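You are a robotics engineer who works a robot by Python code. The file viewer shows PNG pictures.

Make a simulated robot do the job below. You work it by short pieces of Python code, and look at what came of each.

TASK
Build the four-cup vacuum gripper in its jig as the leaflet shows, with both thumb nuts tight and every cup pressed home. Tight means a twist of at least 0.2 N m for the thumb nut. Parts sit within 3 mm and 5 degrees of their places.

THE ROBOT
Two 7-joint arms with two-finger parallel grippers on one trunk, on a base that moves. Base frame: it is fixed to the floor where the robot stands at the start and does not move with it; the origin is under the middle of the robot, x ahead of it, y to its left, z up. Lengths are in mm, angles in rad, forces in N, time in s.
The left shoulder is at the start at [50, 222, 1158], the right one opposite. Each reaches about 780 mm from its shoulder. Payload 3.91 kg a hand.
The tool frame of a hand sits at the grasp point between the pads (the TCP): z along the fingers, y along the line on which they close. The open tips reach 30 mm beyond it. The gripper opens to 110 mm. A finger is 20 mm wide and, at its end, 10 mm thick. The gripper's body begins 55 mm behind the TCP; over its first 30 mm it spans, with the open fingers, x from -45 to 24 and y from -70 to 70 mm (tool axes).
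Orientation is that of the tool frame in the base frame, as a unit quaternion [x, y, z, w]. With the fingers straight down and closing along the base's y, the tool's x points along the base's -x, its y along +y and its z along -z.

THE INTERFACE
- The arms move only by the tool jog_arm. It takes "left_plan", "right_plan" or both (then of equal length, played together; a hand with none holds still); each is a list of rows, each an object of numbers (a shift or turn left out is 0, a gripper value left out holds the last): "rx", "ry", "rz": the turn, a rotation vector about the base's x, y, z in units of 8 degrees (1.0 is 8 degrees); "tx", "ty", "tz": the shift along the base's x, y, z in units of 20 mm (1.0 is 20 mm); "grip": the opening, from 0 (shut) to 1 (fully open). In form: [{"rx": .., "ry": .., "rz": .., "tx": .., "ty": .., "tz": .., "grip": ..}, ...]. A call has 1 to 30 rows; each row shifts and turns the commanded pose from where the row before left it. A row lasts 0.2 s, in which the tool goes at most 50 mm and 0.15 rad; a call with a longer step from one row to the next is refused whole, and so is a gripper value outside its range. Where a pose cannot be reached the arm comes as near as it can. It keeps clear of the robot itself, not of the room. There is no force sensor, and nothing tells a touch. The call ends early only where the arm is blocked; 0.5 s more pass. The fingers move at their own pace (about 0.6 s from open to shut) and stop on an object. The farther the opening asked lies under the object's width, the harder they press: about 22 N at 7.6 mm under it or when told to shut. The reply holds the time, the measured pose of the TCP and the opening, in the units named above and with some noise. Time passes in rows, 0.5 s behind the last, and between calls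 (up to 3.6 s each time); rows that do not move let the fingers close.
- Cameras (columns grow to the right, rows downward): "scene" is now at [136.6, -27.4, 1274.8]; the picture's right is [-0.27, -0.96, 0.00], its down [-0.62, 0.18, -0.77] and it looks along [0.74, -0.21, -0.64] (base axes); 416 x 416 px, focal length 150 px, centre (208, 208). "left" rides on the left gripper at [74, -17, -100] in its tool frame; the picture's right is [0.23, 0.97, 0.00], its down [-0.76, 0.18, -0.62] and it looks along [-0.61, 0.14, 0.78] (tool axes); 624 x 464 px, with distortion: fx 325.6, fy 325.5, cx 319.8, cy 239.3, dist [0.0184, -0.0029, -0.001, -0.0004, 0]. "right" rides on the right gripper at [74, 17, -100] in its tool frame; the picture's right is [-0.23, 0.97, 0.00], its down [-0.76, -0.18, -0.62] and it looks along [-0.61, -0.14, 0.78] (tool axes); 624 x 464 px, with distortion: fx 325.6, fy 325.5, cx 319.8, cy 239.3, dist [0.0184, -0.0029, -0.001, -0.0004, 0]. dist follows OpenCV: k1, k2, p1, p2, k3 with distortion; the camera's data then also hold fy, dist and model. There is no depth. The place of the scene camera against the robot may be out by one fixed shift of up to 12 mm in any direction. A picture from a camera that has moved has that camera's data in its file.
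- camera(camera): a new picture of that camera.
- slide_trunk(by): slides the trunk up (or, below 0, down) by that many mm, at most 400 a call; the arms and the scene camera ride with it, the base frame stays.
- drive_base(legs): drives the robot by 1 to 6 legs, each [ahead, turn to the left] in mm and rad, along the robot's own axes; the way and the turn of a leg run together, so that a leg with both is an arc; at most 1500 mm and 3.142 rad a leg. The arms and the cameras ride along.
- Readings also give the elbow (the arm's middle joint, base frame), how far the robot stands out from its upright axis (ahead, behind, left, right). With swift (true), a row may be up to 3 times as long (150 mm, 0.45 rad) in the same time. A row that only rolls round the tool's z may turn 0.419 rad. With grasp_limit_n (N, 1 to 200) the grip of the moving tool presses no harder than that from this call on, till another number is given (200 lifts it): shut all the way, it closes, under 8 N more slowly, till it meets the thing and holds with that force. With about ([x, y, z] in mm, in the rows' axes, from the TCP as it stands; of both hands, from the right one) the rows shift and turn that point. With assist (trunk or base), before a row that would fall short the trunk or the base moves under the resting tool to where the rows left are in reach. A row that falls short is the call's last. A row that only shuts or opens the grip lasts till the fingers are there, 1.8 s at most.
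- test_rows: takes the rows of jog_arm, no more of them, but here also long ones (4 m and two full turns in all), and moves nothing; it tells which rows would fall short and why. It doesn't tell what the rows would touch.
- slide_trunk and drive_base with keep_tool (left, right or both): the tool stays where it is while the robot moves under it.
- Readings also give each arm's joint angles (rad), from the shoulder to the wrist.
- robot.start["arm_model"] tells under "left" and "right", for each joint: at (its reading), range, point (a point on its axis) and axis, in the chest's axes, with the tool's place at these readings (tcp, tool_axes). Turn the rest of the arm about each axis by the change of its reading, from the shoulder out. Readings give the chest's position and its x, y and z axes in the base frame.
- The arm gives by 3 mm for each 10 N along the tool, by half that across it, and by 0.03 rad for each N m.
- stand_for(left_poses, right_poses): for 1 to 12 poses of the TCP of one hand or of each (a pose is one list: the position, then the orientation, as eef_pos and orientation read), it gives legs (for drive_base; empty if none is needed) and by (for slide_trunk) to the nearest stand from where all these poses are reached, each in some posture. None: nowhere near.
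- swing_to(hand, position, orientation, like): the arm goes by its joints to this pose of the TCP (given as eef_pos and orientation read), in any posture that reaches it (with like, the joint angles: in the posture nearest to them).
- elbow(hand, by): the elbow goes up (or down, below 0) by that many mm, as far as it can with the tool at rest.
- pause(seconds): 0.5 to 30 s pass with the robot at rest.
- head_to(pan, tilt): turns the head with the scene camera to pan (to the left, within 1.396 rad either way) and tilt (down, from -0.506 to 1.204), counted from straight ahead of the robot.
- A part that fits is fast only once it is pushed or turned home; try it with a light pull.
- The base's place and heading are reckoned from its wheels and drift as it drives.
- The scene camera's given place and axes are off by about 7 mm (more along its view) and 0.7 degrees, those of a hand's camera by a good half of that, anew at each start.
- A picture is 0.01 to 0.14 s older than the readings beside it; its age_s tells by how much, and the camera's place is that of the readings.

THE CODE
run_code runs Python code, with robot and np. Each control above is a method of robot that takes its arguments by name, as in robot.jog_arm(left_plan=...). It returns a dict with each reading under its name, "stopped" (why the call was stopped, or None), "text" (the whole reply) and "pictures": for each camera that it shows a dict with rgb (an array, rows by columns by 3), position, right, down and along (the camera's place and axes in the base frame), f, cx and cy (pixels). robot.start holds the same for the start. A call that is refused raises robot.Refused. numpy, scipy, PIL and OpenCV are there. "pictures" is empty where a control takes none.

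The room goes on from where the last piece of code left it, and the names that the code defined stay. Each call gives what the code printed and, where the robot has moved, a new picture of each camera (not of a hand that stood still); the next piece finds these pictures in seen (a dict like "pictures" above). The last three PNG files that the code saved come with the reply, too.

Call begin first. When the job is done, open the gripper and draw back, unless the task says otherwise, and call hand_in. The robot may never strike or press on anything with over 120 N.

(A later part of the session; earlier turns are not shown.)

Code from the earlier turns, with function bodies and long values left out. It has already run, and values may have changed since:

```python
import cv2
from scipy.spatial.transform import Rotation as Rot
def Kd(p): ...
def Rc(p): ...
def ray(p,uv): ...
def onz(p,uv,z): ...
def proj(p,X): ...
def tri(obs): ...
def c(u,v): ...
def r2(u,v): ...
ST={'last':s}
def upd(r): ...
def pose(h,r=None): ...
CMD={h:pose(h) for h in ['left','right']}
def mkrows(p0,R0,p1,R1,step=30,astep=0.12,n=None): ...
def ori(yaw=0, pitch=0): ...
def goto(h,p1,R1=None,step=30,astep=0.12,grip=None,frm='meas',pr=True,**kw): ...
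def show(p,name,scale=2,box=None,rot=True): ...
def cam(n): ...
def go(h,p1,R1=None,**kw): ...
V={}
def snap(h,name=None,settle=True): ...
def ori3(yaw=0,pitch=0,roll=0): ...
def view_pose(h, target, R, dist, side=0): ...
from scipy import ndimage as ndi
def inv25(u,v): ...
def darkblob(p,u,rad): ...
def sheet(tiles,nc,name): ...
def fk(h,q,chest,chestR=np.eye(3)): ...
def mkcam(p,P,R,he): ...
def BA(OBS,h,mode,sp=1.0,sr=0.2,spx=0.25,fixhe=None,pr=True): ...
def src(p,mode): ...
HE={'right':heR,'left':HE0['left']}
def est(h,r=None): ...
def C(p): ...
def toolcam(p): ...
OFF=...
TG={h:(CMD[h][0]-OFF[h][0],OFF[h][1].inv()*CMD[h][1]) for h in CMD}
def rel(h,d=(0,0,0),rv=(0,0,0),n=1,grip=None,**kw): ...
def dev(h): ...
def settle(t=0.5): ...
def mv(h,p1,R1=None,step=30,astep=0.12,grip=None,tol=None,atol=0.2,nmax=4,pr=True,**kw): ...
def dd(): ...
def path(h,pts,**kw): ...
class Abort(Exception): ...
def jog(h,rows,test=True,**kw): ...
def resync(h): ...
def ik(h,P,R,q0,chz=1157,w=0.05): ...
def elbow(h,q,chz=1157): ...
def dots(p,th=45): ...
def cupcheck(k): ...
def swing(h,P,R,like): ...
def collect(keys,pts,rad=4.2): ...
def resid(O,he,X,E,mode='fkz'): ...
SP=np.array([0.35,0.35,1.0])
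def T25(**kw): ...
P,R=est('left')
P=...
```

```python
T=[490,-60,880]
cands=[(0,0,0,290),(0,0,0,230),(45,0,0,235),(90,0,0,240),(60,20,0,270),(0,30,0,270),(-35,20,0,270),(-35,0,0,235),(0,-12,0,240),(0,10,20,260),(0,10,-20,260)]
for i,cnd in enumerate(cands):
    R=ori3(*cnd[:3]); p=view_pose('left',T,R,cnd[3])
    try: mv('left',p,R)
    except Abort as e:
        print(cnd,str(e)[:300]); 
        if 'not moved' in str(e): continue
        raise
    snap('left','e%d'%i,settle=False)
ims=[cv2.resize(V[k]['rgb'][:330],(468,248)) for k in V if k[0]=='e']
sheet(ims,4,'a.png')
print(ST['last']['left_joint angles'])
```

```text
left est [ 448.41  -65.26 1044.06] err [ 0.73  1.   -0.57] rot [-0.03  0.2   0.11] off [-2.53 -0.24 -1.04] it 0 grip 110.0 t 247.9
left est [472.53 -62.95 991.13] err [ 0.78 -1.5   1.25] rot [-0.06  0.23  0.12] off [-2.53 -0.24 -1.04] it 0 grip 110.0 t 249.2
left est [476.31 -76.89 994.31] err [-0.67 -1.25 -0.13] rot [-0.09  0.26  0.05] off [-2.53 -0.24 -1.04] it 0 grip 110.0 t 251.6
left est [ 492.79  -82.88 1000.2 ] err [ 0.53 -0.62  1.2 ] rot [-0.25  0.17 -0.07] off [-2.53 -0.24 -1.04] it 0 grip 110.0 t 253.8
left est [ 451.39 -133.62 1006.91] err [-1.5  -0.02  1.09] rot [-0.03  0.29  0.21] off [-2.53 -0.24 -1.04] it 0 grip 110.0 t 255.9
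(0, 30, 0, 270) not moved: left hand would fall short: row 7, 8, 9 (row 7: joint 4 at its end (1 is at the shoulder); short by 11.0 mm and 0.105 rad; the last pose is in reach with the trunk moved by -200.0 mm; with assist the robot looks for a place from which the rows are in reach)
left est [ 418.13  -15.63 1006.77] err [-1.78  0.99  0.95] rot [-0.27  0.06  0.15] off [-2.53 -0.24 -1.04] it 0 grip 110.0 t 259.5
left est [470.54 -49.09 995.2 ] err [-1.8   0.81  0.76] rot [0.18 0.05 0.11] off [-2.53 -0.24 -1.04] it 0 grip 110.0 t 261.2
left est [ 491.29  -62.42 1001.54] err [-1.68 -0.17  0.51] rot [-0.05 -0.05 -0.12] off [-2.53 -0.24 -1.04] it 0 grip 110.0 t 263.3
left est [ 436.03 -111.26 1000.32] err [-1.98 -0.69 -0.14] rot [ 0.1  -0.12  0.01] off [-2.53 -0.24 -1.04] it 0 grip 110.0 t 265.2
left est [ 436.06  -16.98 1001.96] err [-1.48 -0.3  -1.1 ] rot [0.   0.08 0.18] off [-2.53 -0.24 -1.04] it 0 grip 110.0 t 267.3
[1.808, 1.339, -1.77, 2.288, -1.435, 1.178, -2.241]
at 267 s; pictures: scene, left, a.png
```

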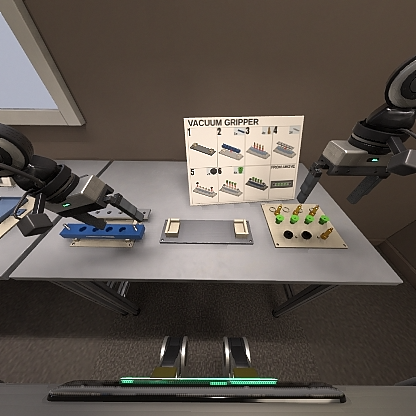

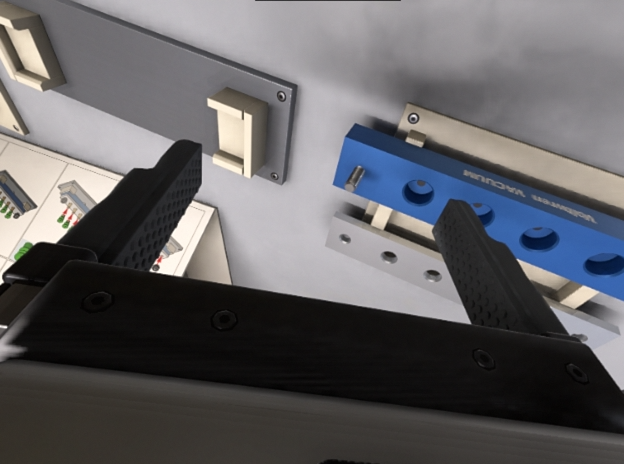

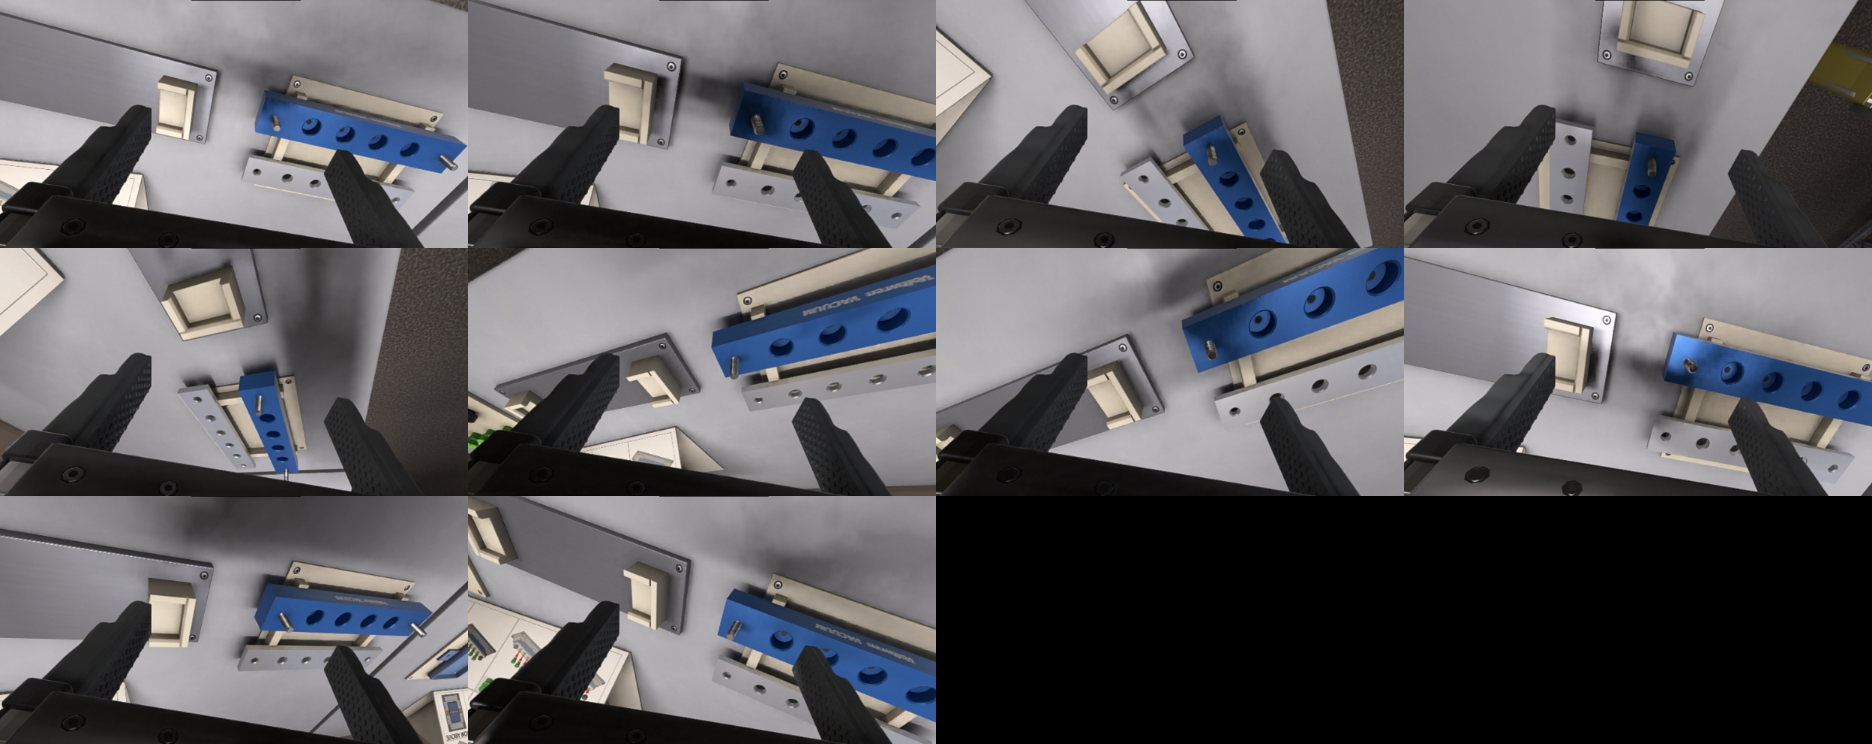

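```python
ke=[k for k in V if k[0]=='e']
print(tri([(C('e10'),(414,118)),(C('e0'),(297/.75,84/.75)),(C('e2'),((1241-936)/.75,132/.75))]))
print(tri([(C('e10'),(345,238)),(C('e0'),(257/.75,172/.75)),(C('e2'),((1145-936)/.75,178/.75)),(C('e3'),((1571-1404)/.75,139/.75))]))
print(tri([(C('e10'),(281,96)),(C('e0'),(209/.75,77/.75)),(C('e2'),((1182-936)/.75,54/.75))]))
def ringfit(p,u,X_,r):
    """find a screw by matching a dark ring of radius r lying flat"""
    im=cv2.GaussianBlur(p['rgb'].astype(np.float32).mean(2),(0,0),0.5)
    a=np.linspace(0,2*np.pi,32,endpoint=False); c0=proj(p,X_)
    def ring(rr): return proj(p,np.array(X_)+rr*np.c_[np.cos(a),np.sin(a),0*a])-c0
    R1,R2,R0=ring(r),ring(r*1.5),ring(r*0.62)
    def sm(pts): return ndi.map_coordinates(im,[pts[:,1],pts[:,0]],order=1,mode='nearest')
    def sc(c): 
        o=sm(c+R2); d=sm(c+R1); return np.mean(np.minimum((o-d)/(o+10),0.5))-0.5*np.std((o-d)/(o+10))+0.3*(np.median(o)-sm(c[None])[0])/(np.median(o)+10)
    best=max(((sc(u+[i,j]),i,j) for i in np.arange(-9,9.1,1) for j in np.arange(-9,9.1,1))); u=u+best[1:]
    from scipy.optimize import minimize
    o=minimize(lambda c:-sc(c),u,method='Nelder-Mead',options=dict(xatol=0.02,initial_simplex=[u,u+[.5,0],u+[0,.5]]))
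    return o.x,-o.fun
def tile(p,u,lab='',w=25,s=5):
    t=cv2.getRectSubPix(p['rgb'],(w,w),(float(u[0]),float(u[1]))); t=cv2.resize(t,(w*s,w*s),interpolation=cv2.INTER_CUBIC); cv2.drawMarker(t,(w*s//2,w*s//2),(255,0,0),0,10); cv2.putText(t,lab,(0,12),0,0.4,(255,0,0)); return t
PL={'jFL':[459.9,-102,869.2],'jBL':[534.2,-102.6,869.2],'rFR':tri([(C('e10'),(414,118)),(C('e0'),(297/.75,84/.75)),(C('e2'),((1241-936)/.75,132/.75))])[0]}
OL=[];tiles=[]
for k in ke:
    p=C(k)
    for n,X_ in PL.items():
        u,sc_=ringfit(p,proj(p,X_),X_,3.3)
        if sc_>0.25: OL.append((k,n,u)); tiles.append(tile(p,u,'%s %s %.2f'%(k,n,sc_)))
sheet(tiles,10,'a.png')
show(V['e8'],'b.png',2.5,(0,0,624,330)); show(V['e7'],'c.png',2.5,(0,0,624,330))
```

```text
(array([442.85,  -1.85, 863.23]), [0.43, 1.55, 1.97])
(array([554.89, -18.4 , 882.38]), [1.33, 3.68, 2.34, 3.93])
(array([457.09, -98.37, 868.14]), [1.1, 1.22, 2.2])
at 267 s; pictures: a.png, b.png, c.png
```

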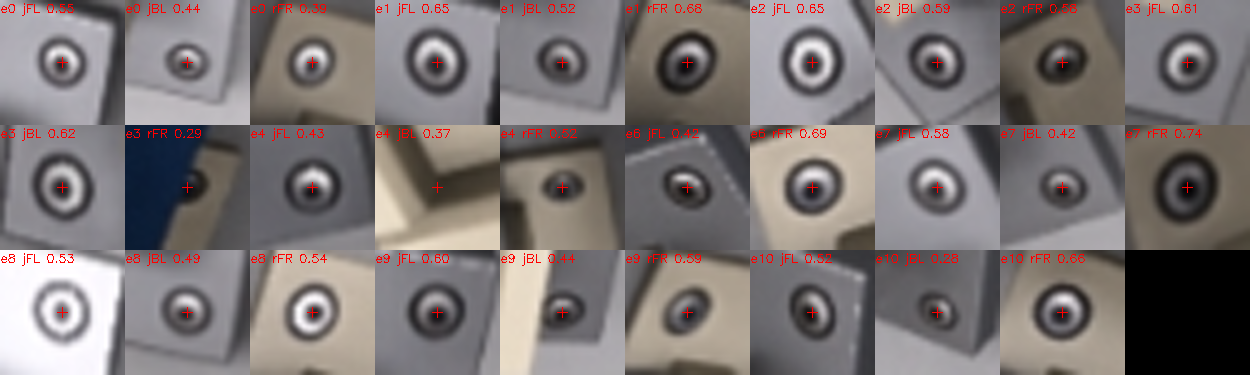

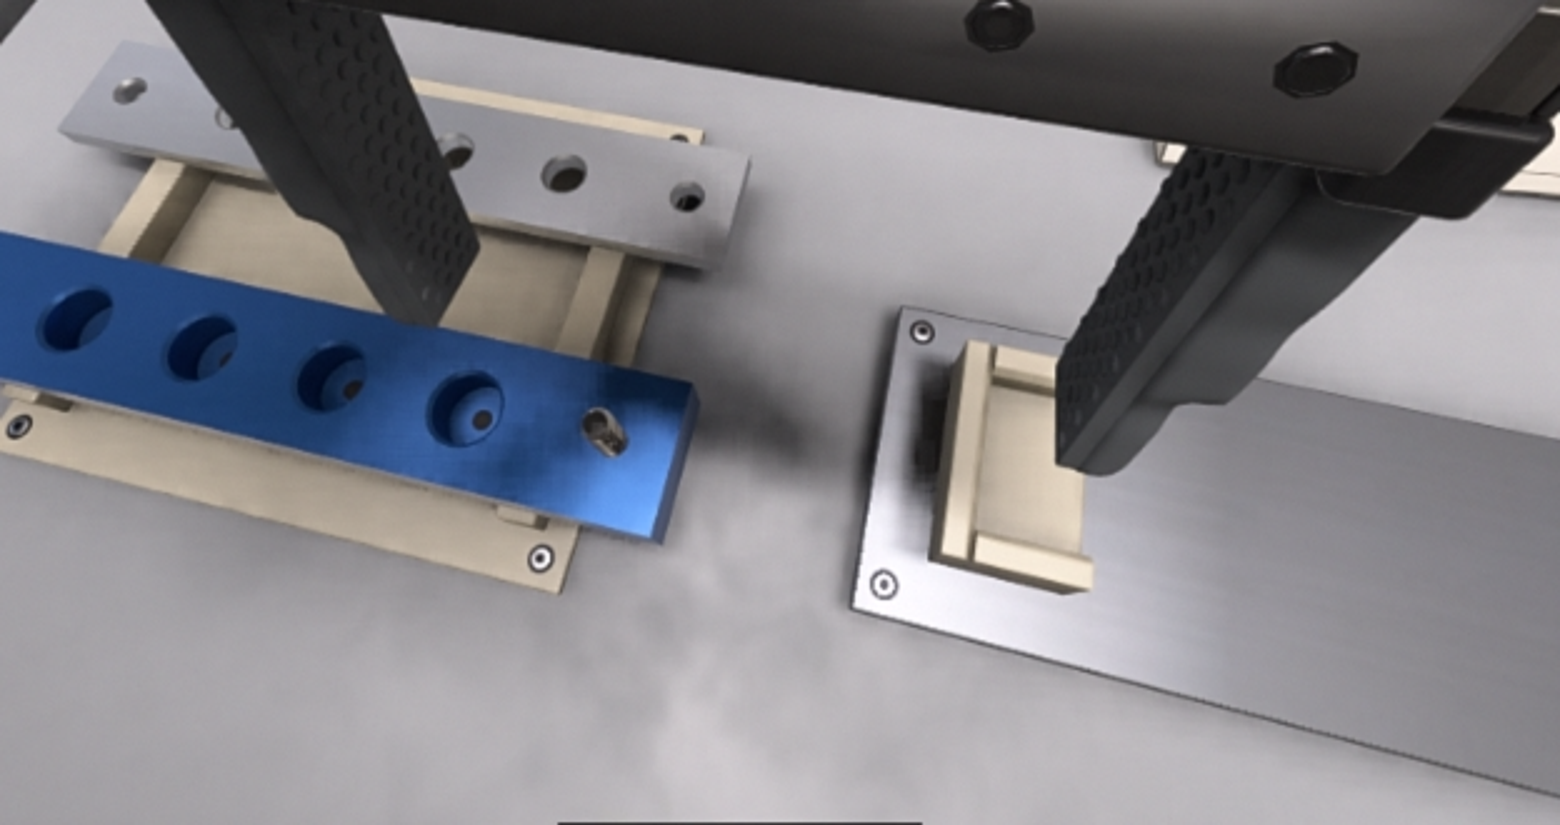

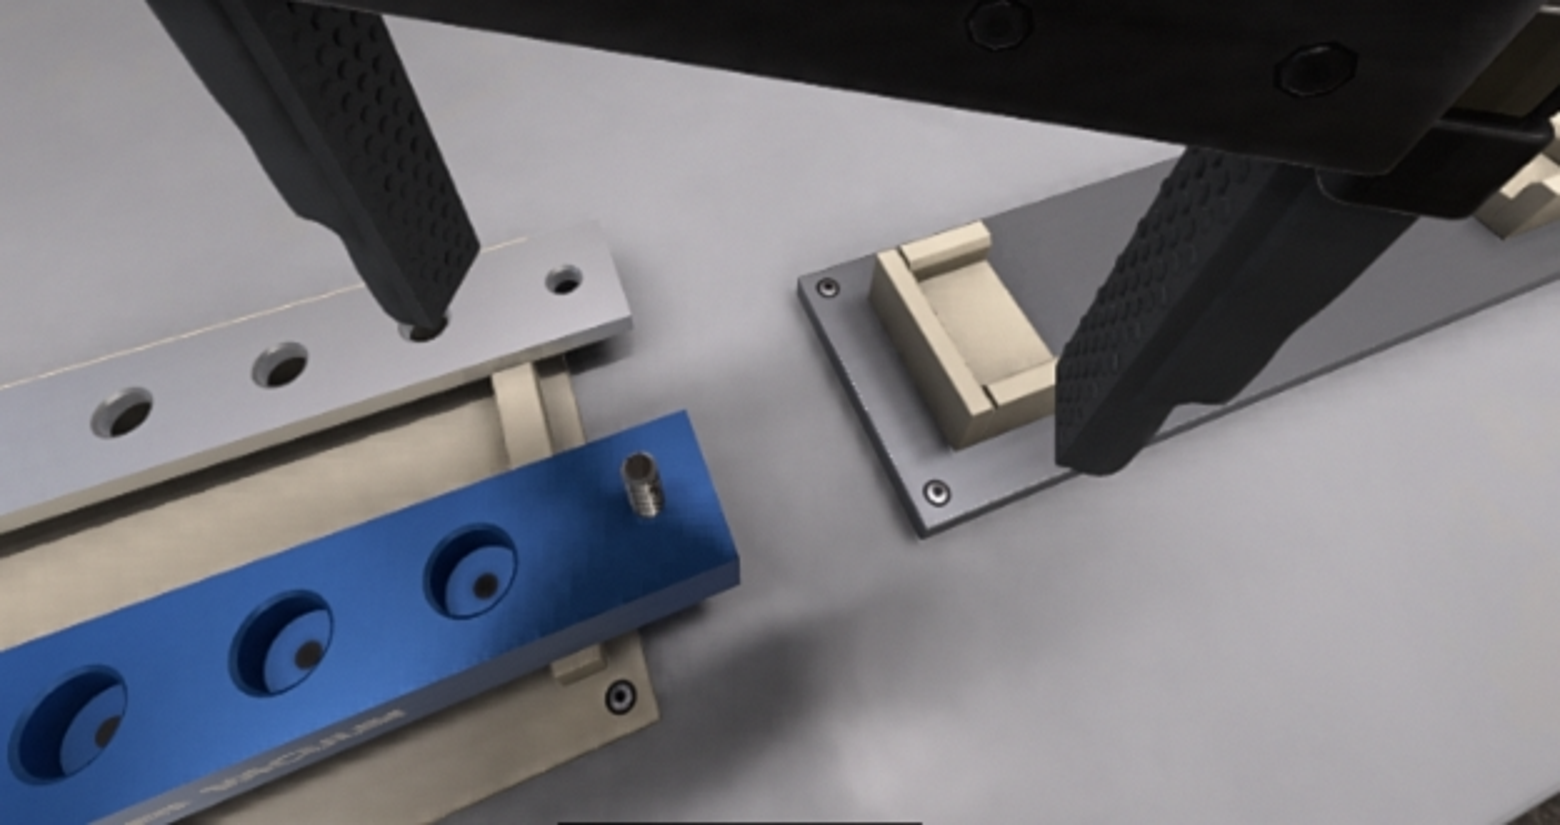

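```python
OL=[o for o in OL if (o[0],o[1]) not in [('e3','rFR'),('e4','jBL'),('e9','jBL')]]
heL,XL,EL=BA(OL,'left','fkz',sp=SP,sr=0.06,spx=0.15); print(XL)
HE['left']=heL
mv('left',[490,75,1030],ori(0,0)); show(snap('left','b0',settle=False),'a.png',2.5,(0,0,624,330))
mv('left',[540,75,1010],ori(0,0)); snap('left','b1',settle=False)
mv('left',[500,150,990],ori(0,10)); snap('left','b2',settle=False)
mv('left',[510,60,1040],ori(90,0)); show(snap('left','b3',settle=False),'b.png',2.5,(0,0,624,330))
mv('left',[510,140,1000],ori(90,0)); show(snap('left','b4',settle=False),'c.png',2.5,(0,0,624,330))
```

```text
fkz cost 10.7 he [-2.26 -2.31  2.13 -0.03 -0.1  -0.5 ] +- [1.31 1.01 2.93 0.12 0.32 0.43] px rms 0.04893376586932777 E rms [0.24 0.22 0.58 0.01 0.02 0.03]
{'jBL': array([ 532.95, -101.64,  870.14]), 'jFL': array([ 459.79, -101.51,  870.02]), 'rFR': array([445.01,  -6.42, 864.11])}
left est [ 487.38   74.1  1031.59] err [-2.62 -0.9   1.59] rot [ 0.13 -0.02 -0.08] off [-2.53 -0.24 -1.04] it 0 grip 110.0 t 269.0
left est [ 538.34   75.33 1010.67] err [-1.66  0.33  0.67] rot [ 0.16 -0.04  0.09] off [-2.53 -0.24 -1.04] it 0 grip 110.0 t 270.3
left est [498.64 146.92 992.18] err [-1.36 -3.08  2.18] rot [ 0.2   0.23 -0.17] off [-2.53 -0.24 -1.04] it 0 grip 110.0 t 271.8
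left est [ 508.24   60.66 1039.51] err [-1.76  0.66 -0.49] rot [-0.03  0.25  0.19] off [-2.53 -0.24 -1.04] it 0 grip 110.0 t 275.4
left est [509.36 141.12 999.67] err [-0.64  1.12 -0.33] rot [-0.07  0.21  0.18] off [-2.53 -0.24 -1.04] it 0 grip 110.0 t 276.9
at 277 s; pictures: scene, left, a.png, b.png, c.png
```

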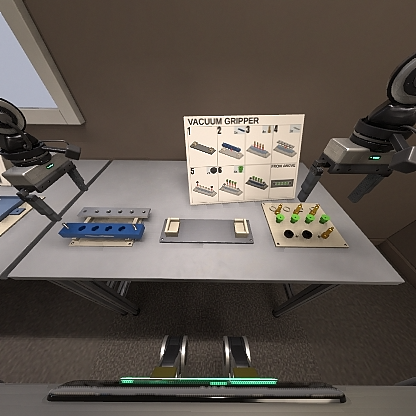

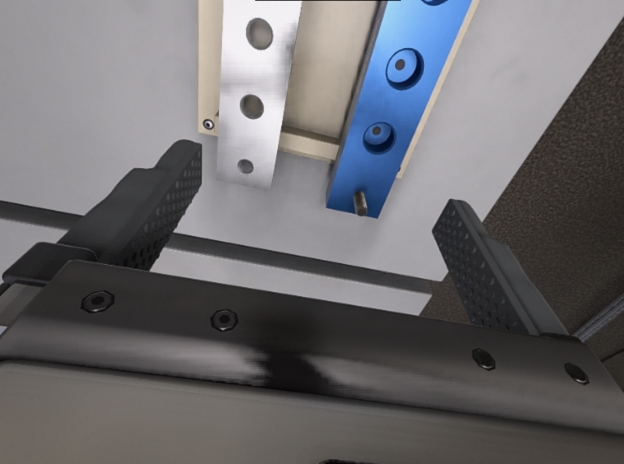

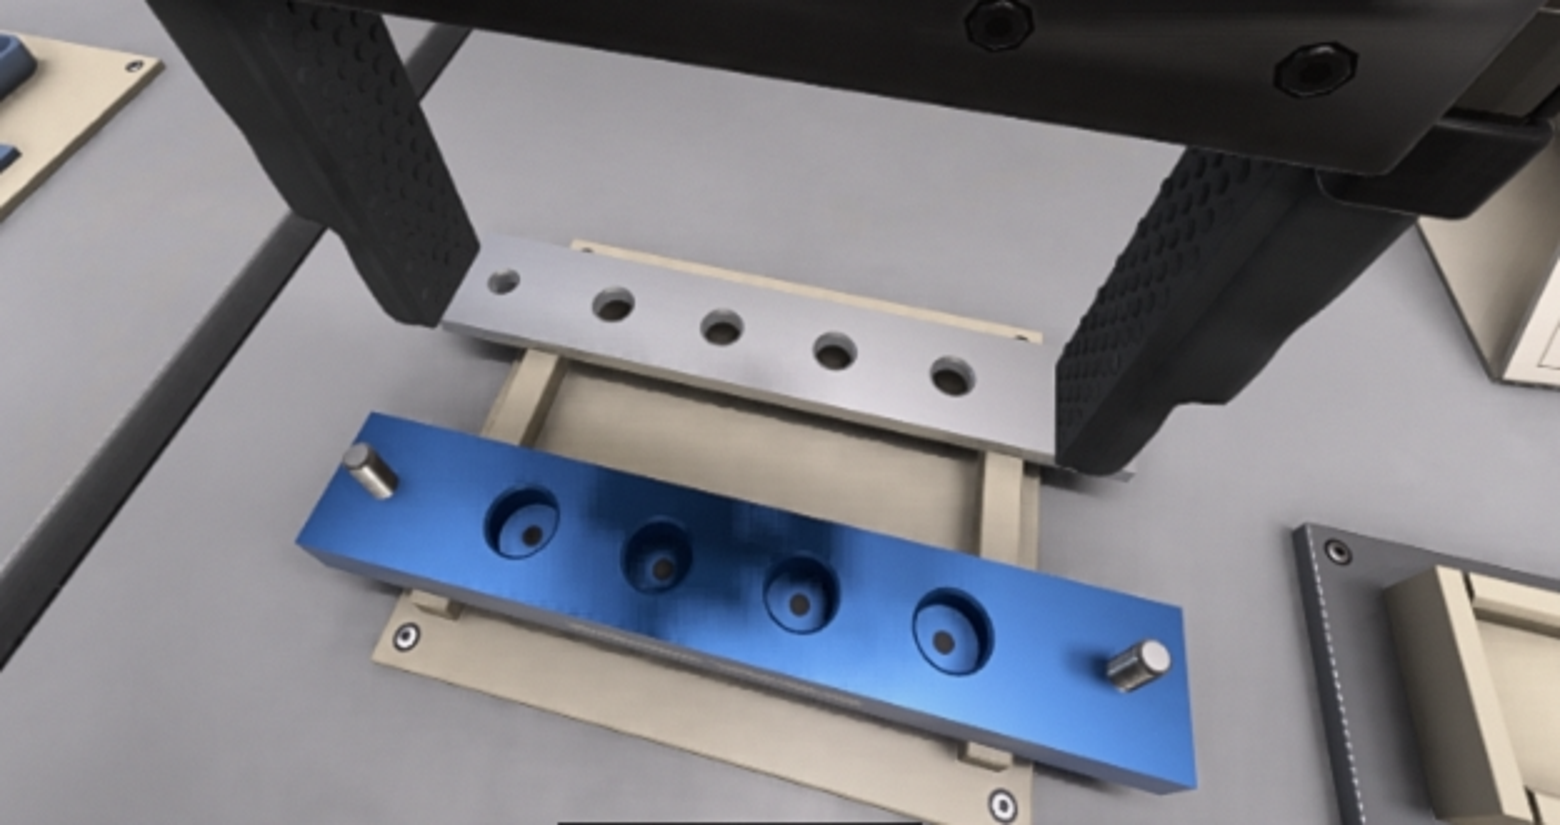

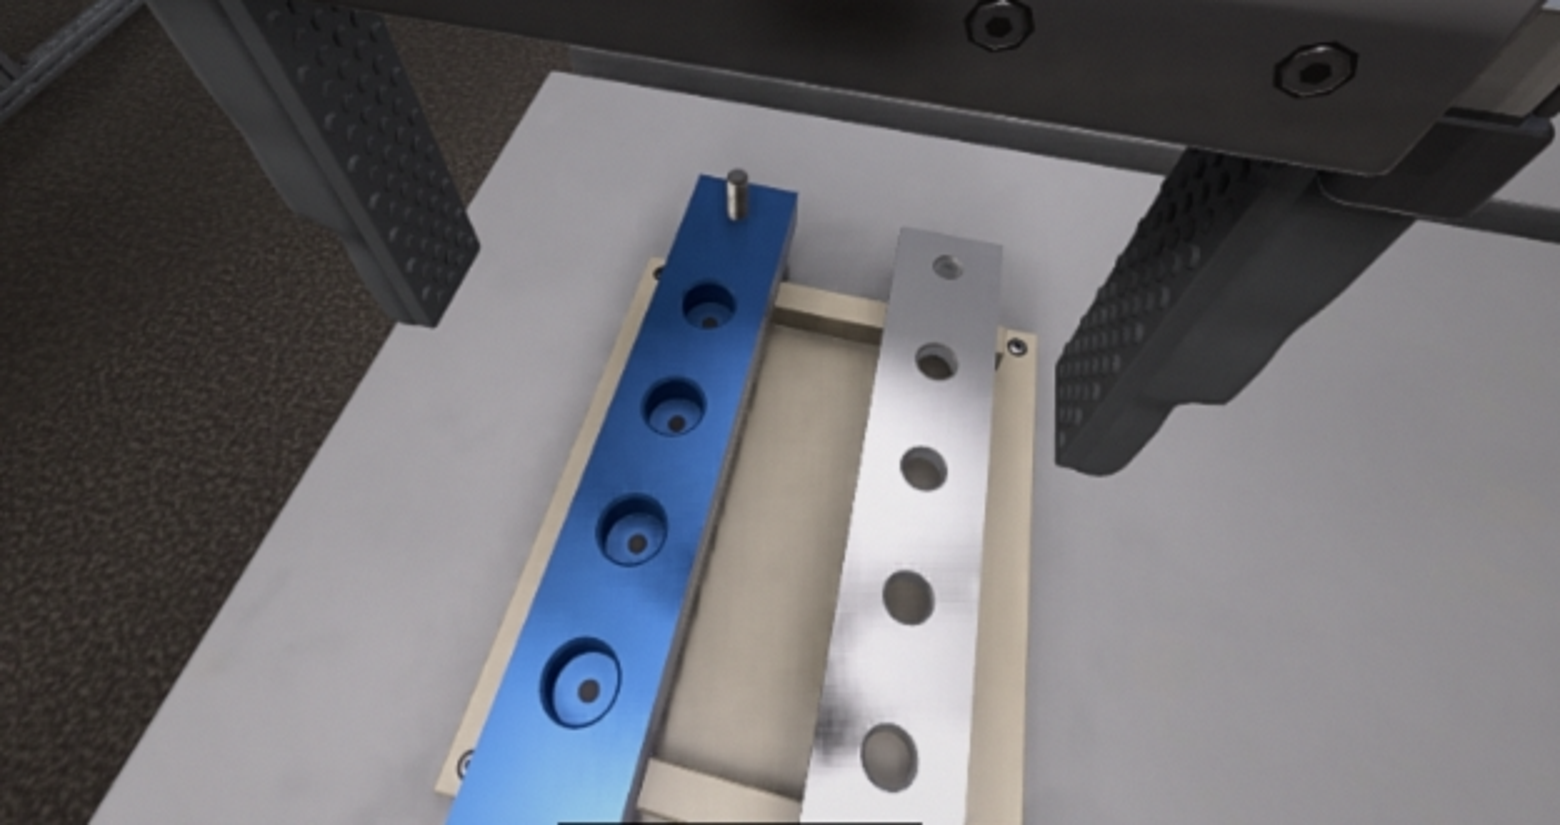

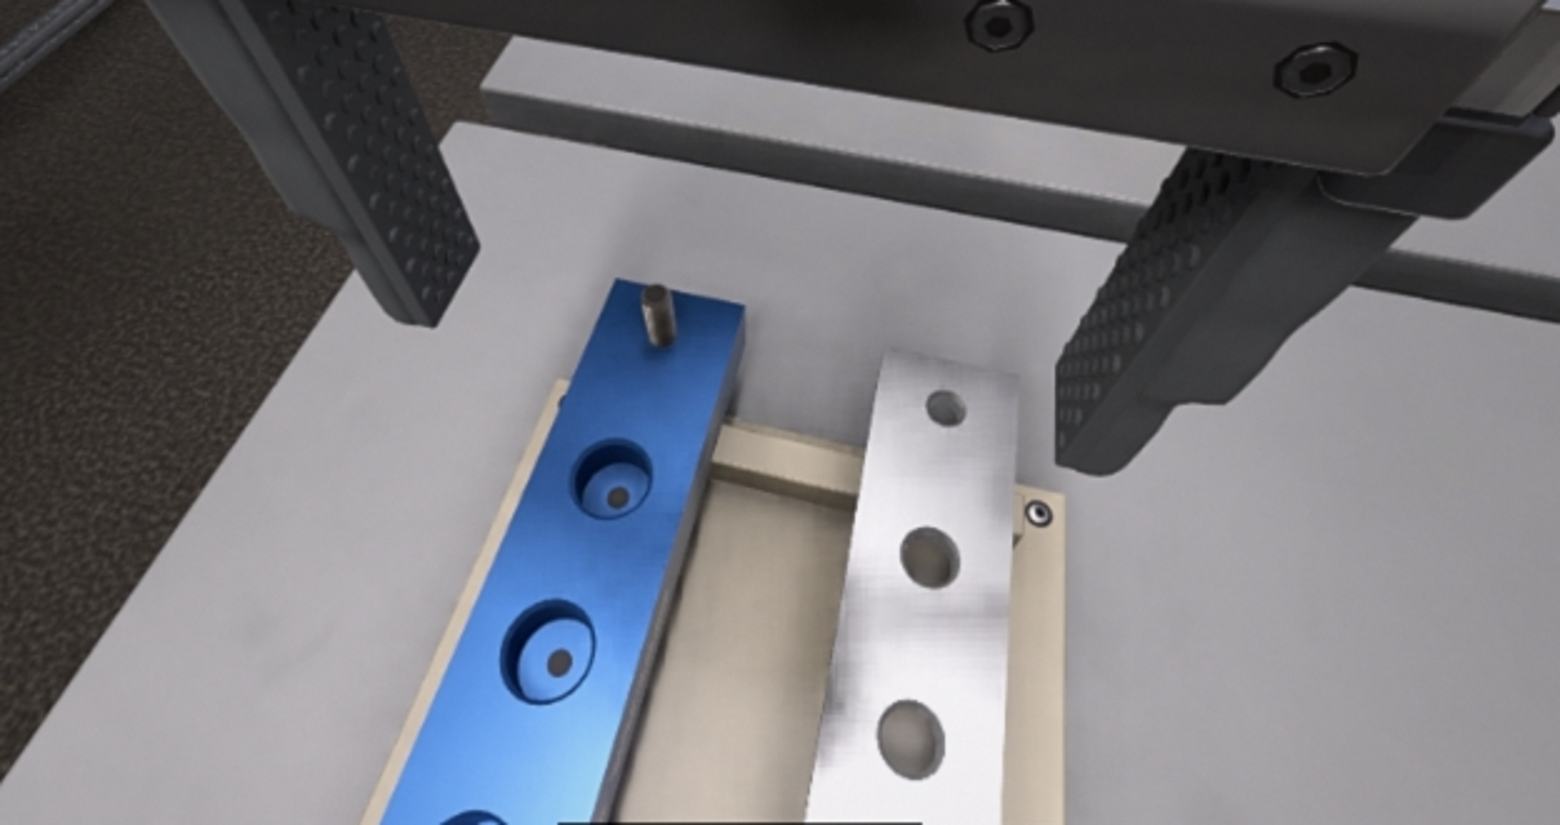

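```python
M={'bBL':dict(b0=(371,411),b3=(798,193),b4=(746,306)),'bFL':dict(b0=(296,542),b3=(700,175),b4=(616,278)),
'bBR':dict(b0=(1183,607),e8=(693,384),e7=(686,409)),'bFR':dict(b0=(1197,788),e8=(651,538),e7=(739,555)),
'p0':dict(b0=(533,536),b3=(710,323),b4=(618,496)),'p1':dict(b0=(663,569),b3=(677,423),b4=(560,663)),
'p2':dict(b0=(799,604),b3=(637,543),e8=(351,388),e7=(309,655)),'p3':dict(b0=(943,643),b3=(588,690),e8=(482,420),e7=(486,586)),
'rFL':dict(b0=(406,636),e8=(18,425)),'rFR':dict(b0=(1002,805)),'rBL':dict(b3=(1017,347),b4=(1039,513)),'jBL':dict(b0=(1338,551)),
'stL':dict(b0=(358,455),b3=(738,177),b4=(656,294)),'stR':dict(b0=(1154,657),e8=(598,421),e7=(638,466)),
'h0':dict(b0=(503,282),b3=(948,266),b4=(945,408),e8=(129,90)),'h1':dict(b0=(613,303),b3=(937,360),b4=(930,557)),
'h2':dict(b0=(721,327),b3=(923,468),b4=(911,739),e7=(121,412)),'h3':dict(b0=(835,351),b3=(908,597),e7=(279,364)),
'h4':dict(b0=(952,376),b3=(889,757),e8=(564,173)),'h5':dict(e8=(687,196),e7=(563,279)),
'plFL':dict(b0=(441,321),b3=(901,227),b4=(886,351),e8=(59,127)),'plBL':dict(b3=(1003,245),b4=(1018,376),e8=(124,41))}
OL2=OL+[(k,n,np.array(inv25(*uv))) for n,d in M.items() for k,uv in d.items()]
heL,XL,EL=BA(OL2,'left','fkz',sp=SP,sr=0.06,spx=0.3)
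HE['left']=heL
for n in XL: print(n,XL[n])
rs=resid(OL2,heL,XL,EL); print([(o[0],o[1],round(x,2)) for o,x in zip(OL2,rs) if x>0.5])
for k in EL: print(k,EL[k])
def CE(k,E): 
    P,R=src(V[k],'fkz'); e=E[k]; return mkcam(V[k],P+e[:3],Rot.from_rotvec(e[3:],degrees=True)*R,HE[V[k]['hand']])
p=CE('e7',EL); o,v=ray(p,inv25(740,583)); print('bottom FR',o+v*(XL['bFR'][0]-o[0])/v[0])
o,v=ray(p,inv25(632,328)); o2,v2=ray(p,inv25(631,313)); a=onz(p,inv25(631,313),XL['h5'][2]); print('plate',a,o+v*(a[0]-o[0])/v[0])
```

```text
fkz cost 47.2 he [-1.44 -1.69  0.21  0.05 -0.32 -0.37] +- [0.56 0.53 0.89 0.13 0.11 0.11] px rms 0.21380448760770912 E rms [0.2  0.22 0.53 0.02 0.02 0.02]
bBL [496.16 193.85 899.13]
bBR [494.37 -41.91 899.89]
bFL [456.42 193.58 899.76]
bFR [454.9  -41.69 899.47]
h0 [557.42 182.04 885.88]
h1 [557.24 139.77 887.09]
h2 [557.01 100.17 886.29]
h3 [556.64  60.09 886.65]
h4 [556.55  20.28 885.92]
h5 [556.63 -21.53 885.67]
jBL [ 533.02 -102.24  870.1 ]
jFL [ 459.26 -101.78  869.83]
p0 [475.76 135.94 886.47]
p1 [475.63  96.06 886.17]
p2 [475.19  56.21 886.55]
p3 [474.84  16.24 886.16]
plBL [577.62 198.33 884.28]
plFL [538.07 196.42 886.11]
rBL [590.   167.93 862.04]
rFL [445.98 168.13 863.74]
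rFR [444.79  -5.83 863.76]
stL [476.2  177.62 921.39]
stR [475.24 -25.83 920.54]
[('b0', 'bBR', np.float64(0.58)), ('e8', 'bFR', np.float64(0.58)), ('e7', 'bFR', np.float64(0.8)), ('e8', 'p2', np.float64(0.57)), ('e7', 'p2', np.float64(0.57)), ('b3', 'stL', np.float64(0.59)), ('b0', 'stR', np.float64(0.8)), ('b0', 'plFL', np.float64(1.08)), ('b3', 'plFL', np.float64(0.55)), ('b4', 'plFL', np.float64(0.66))]
b0 [-0.05  0.08 -0.8   0.04  0.03 -0.01]
b3 [ 0.31 -0.12  0.6  -0.02  0.   -0.  ]
b4 [-0.07 -0.01  0.16  0.01 -0.01  0.03]
e0 [-0.06 -0.23 -0.45 -0.02  0.01 -0.01]
e1 [-0.13 -0.15 -0.45 -0.01  0.01 -0.01]
e10 [-0.32 -0.08  0.33 -0.01  0.02 -0.02]
e2 [ 0.27 -0.14  0.43 -0.01 -0.02 -0.01]
e3 [-0.3   0.36  0.14  0.02  0.02 -0.  ]
e4 [ 0.05 -0.11 -0.6  -0.01 -0.   -0.01]
e6 [ 0.12  0.16  0.67  0.   -0.01  0.01]
e7 [ 0.3  -0.26  0.09 -0.01 -0.04 -0.01]
e8 [-0.04  0.49 -0.82 -0.01 -0.01  0.05]
e9 [-0.05  0.1   0.64  0.01  0.    0.  ]
bottom FR [454.9  -41.53 878.14]
plate [536.91 -37.7  885.67] [536.91 -37.03 877.41]
at 277 s; pictures: none, as the robot has not moved
```

```python
for k,pts in [('j1',[(429,463),(429,360),(1050,328),(1006,250)]),('b0',[(434,326),(480,245),(1057,464),(1057,366)])]:
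    p=toolcam(V[k]); print(k,[onz(p,inv25(*u),30) for u in pts])
OFF['left']=(np.array([-1.0,-0.3,-1.3]),Rot.from_rotvec([-0.1,-0.12,-0.05],degrees=True))
mv('left',[496,-150,1010],ori(90,0)); snap('left','g0',settle=False)
mv('left',[496,-300,1010],ori(90,0)); show(snap('left','g1',settle=False),'a.png',2.5,(0,0,624,330))
mv('left',[496,-300,1010],ori(0,0)); show(snap('left','g2',settle=False),'b.png',2.5,(0,0,624,330))
```

```text
j1 [array([ 9.51, 55.99, 30.  ]), array([-10.57,  56.29,  30.  ]), array([  9.33, -57.35,  30.  ]), array([ -9.59, -56.94,  30.  ])]
b0 [array([ 9.11, 56.33, 30.  ]), array([-10.11,  56.29,  30.  ]), array([  9.35, -55.7 ,  30.  ]), array([ -9.29, -55.64,  30.  ])]
left est [ 495.63 -149.49 1009.24] err [-0.37  0.51 -0.76] rot [-0.02  0.27  0.04] off [-1.  -0.3 -1.3] it 0 grip 110.0 t 279.8
left est [ 494.3  -302.45 1011.08] err [-1.7  -2.45  1.08] rot [-0.04  0.19  0.04] off [-1.  -0.3 -1.3] it 0 grip 110.0 t 281.7
left est [ 495.24 -299.8  1011.34] err [-0.76  0.2   1.34] rot [-0.01  0.05  0.08] off [-1.  -0.3 -1.3] it 0 grip 110.0 t 285.3
at 285 s; pictures: scene, left, a.png, b.png
```

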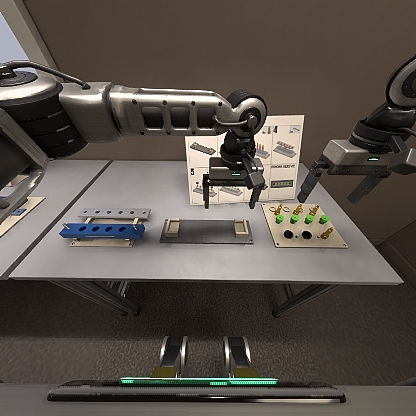

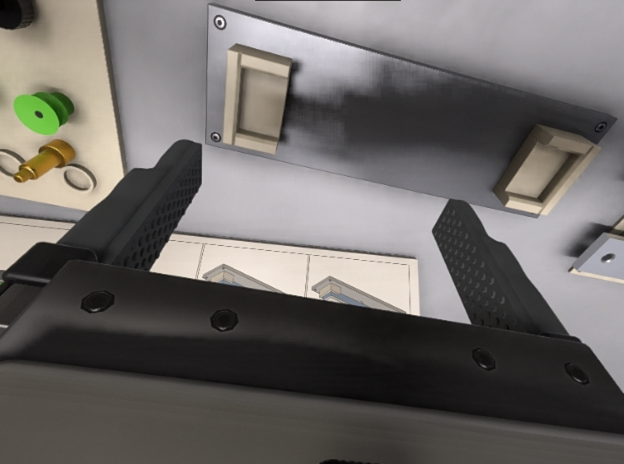

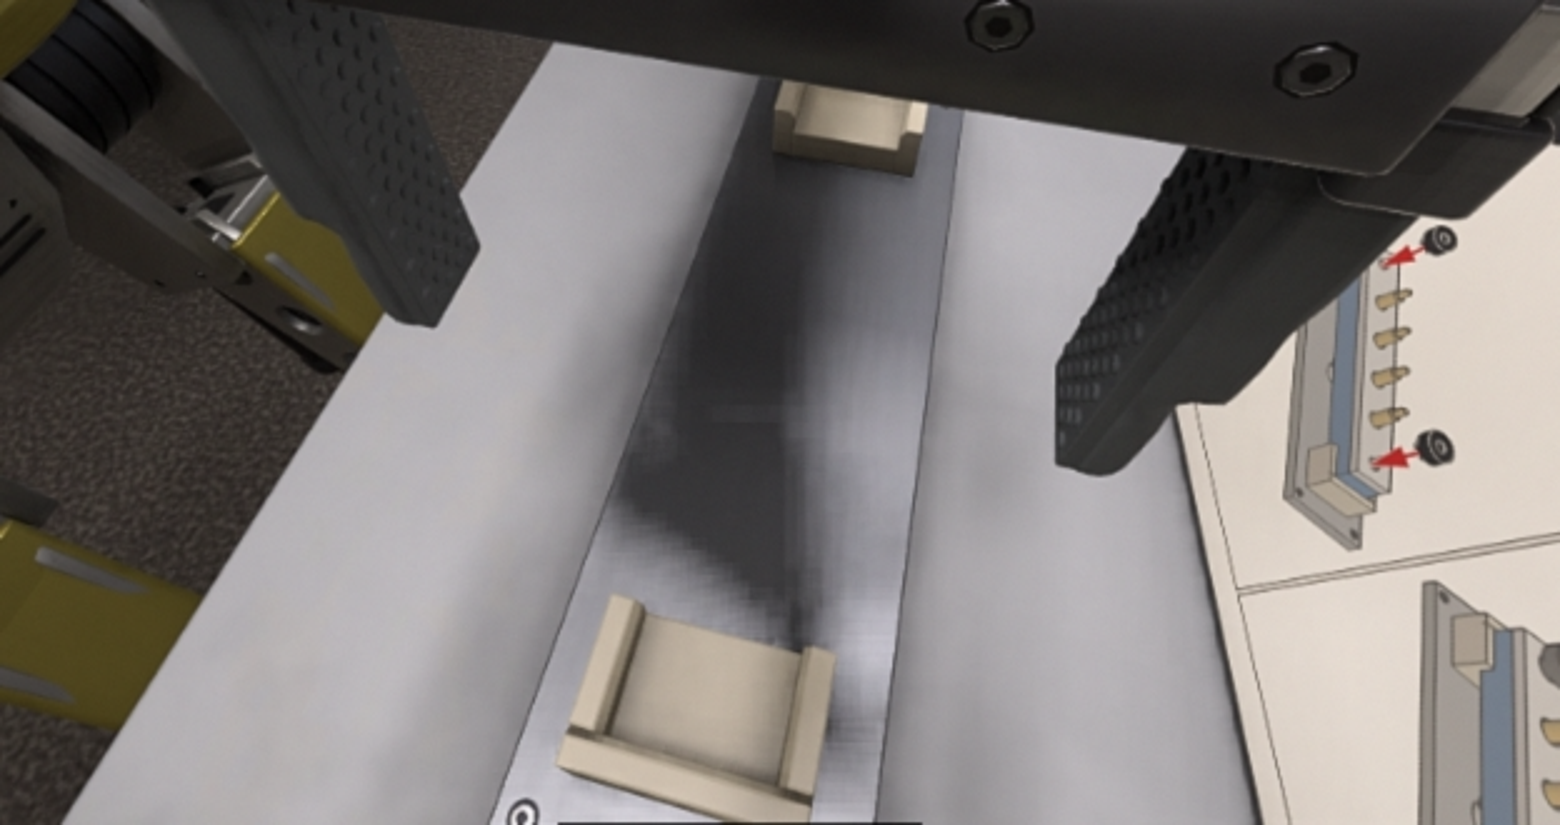

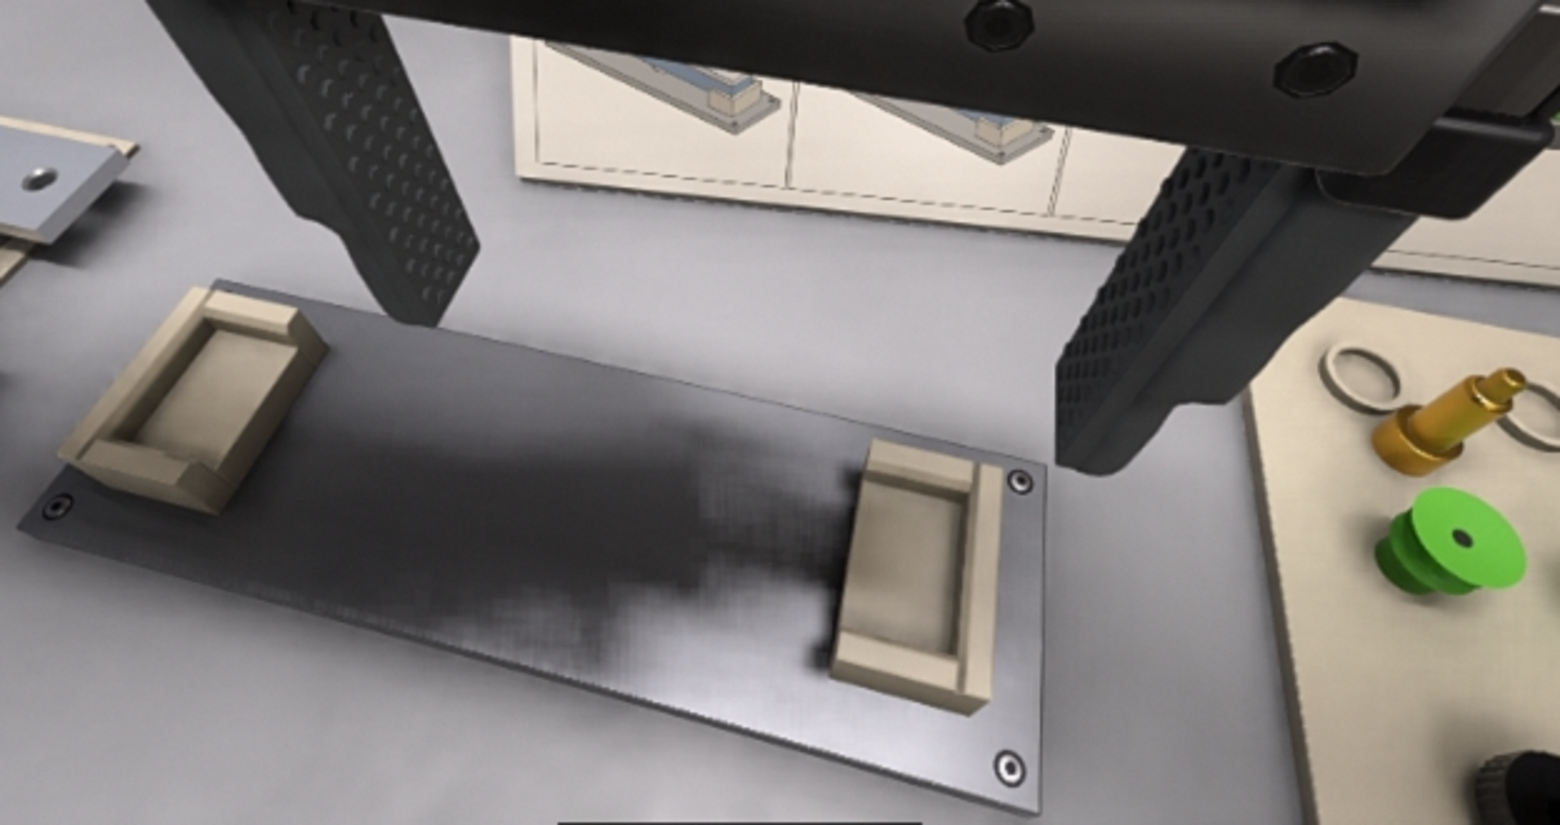

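```python
for k,u in [('g2',(1010,768)),('g2',(1020,481)),('g2',(57,506)),('g1',(523,817))]: print(k,onz(C(k),inv25(*u),869.9))
for k,u in [('g2',(990,699)),('g2',(1003,467)),('g2',(873,437)),('g2',(831,676)),('g2',(57,455)),('g2',(195,285)),('g1',(557,767)),('g1',(612,595)),('g1',(835,652))]: print(k,onz(C(k),inv25(*u),894.4))
for n,X_ in [('jFL',XL['jFL']),('jBL',XL['jBL'])]:
    p=C('g0'); u,sc_=ringfit(p,proj(p,X_),X_,3.3); print(n,sc_,onz(p,u,869.9))
mv('left',[490,-100,1010],ori(60,0))
BY=90-0.4
mv('left',[475.5,76,980],ori(BY,0),grip=64)
mv('left',[475.5,76,945],ori(BY,0),tol=0.8,atol=0.35)
show(snap('left','b5',settle=False),'a.png',2.5,(0,0,624,330))
```

```text
g2 [ 458.06 -376.17  869.9 ]
g2 [ 532.02 -376.38  869.9 ]
g2 [ 459.37 -101.88  869.9 ]
g1 [ 457.59 -376.18  869.9 ]
g2 [ 466.84 -365.33  894.4 ]
g2 [ 523.82 -365.84  894.4 ]
g2 [ 524.01 -329.85  894.4 ]
g2 [ 462.81 -328.68  894.4 ]
g2 [ 467.48 -113.47  894.4 ]
g2 [ 524.81 -113.27  894.4 ]
g1 [ 466.94 -366.17  894.4 ]
g1 [ 466.7 -330.   894.4]
g1 [ 522.79 -329.75  894.4 ]
jFL 0.4033682644367218 [ 458.17 -102.85  869.9 ]
jBL 0.44604188203811646 [ 532.37 -103.23  869.9 ]
left est [ 490.34 -100.32 1011.28] err [ 0.34 -0.32  1.28] rot [ 0.15  0.19 -0.26] off [-1.  -0.3 -1.3] it 0 grip 110.0 t 288.1
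left est [476.02  75.6  980.42] err [ 0.52 -0.4   0.42] rot [-0.12  0.1  -0.26] off [-1.  -0.3 -1.3] it 0 grip 63.7 t 290.3
left est [475.57  75.76 945.72] err [ 0.07 -0.24  0.72] rot [-0.09  0.02 -0.18] off [-1.51  0.56 -1.4 ] it 1 grip 63.7 t 292.5
at 293 s; pictures: scene, left, a.png
```

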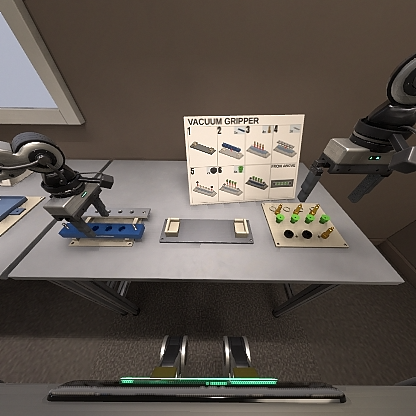

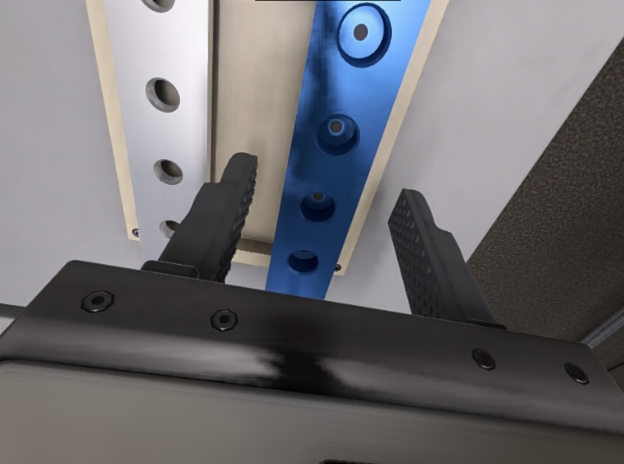

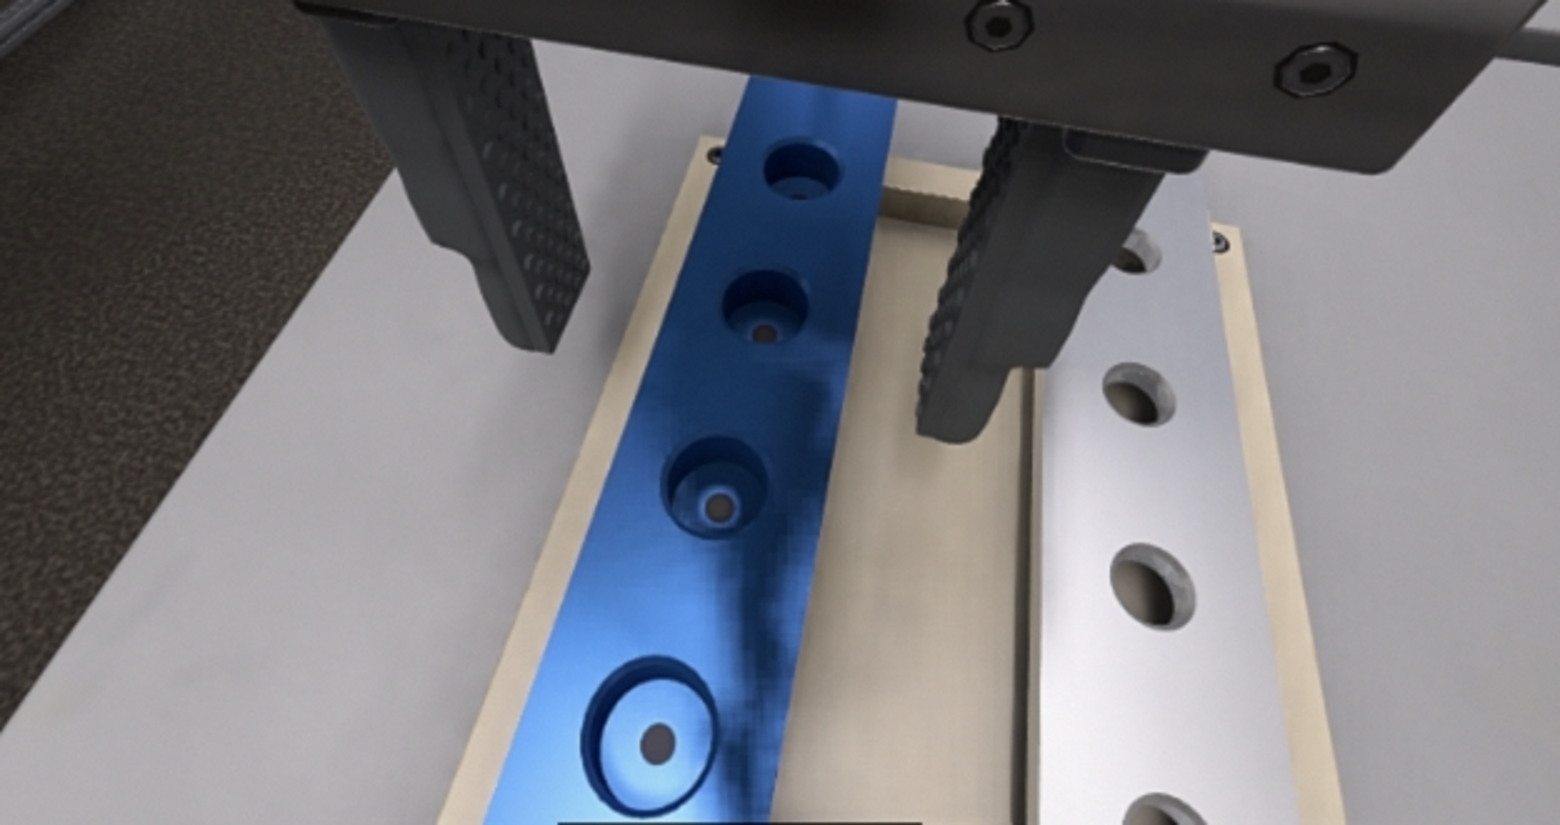

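```python
p=C('b5'); print([onz(p,inv25(*u),886.3) for u in [(658,744),(720,507),(764,335)]])
def grip(h,w,**kw):
    r=jog(h,[{'grip':w/110}],test=False,**kw); r=settle(); print(h,'grip',r[h+'_grip_width'],'dev',dev(h)+np.r_[OFF[h][0],0,0,0]); return r
mv('left',[475.5,76,908.5],step=10,tol=0.8,atol=0.35)
snap('left','b6',settle=False)
grip('left',44); grip('left',0)
show(snap('left','b7',settle=False),'a.png',2.5,(0,0,624,330))
mv('left',[475.5,76,930],step=5)
show(snap('left','b8',settle=False),'b.png',2.5,(0,0,624,330))
```

```text
[array([475.  ,  16.37, 886.3 ]), array([475.34,  56.29, 886.3 ]), array([475.43,  95.98, 886.3 ])]
left est [476.16  75.94 908.64] err [ 0.66 -0.06  0.14] rot [-0.12  0.11 -0.12] off [-1.28  0.57 -2.37] it 1 grip 63.7 t 295.3
left grip 43.8 dev [ 0.91  0.2   0.14 -0.07  0.36  0.23]
left grip 39.6 dev [ 0.7   0.24 -0.04 -0.12  0.36  0.24]
left est [475.41  75.87 929.4 ] err [-0.09 -0.13 -0.6 ] rot [-0.17  0.06  0.2 ] off [-1.28  0.57 -2.37] it 0 grip 39.6 t 299.8
at 300 s; pictures: scene, left, a.png, b.png
```

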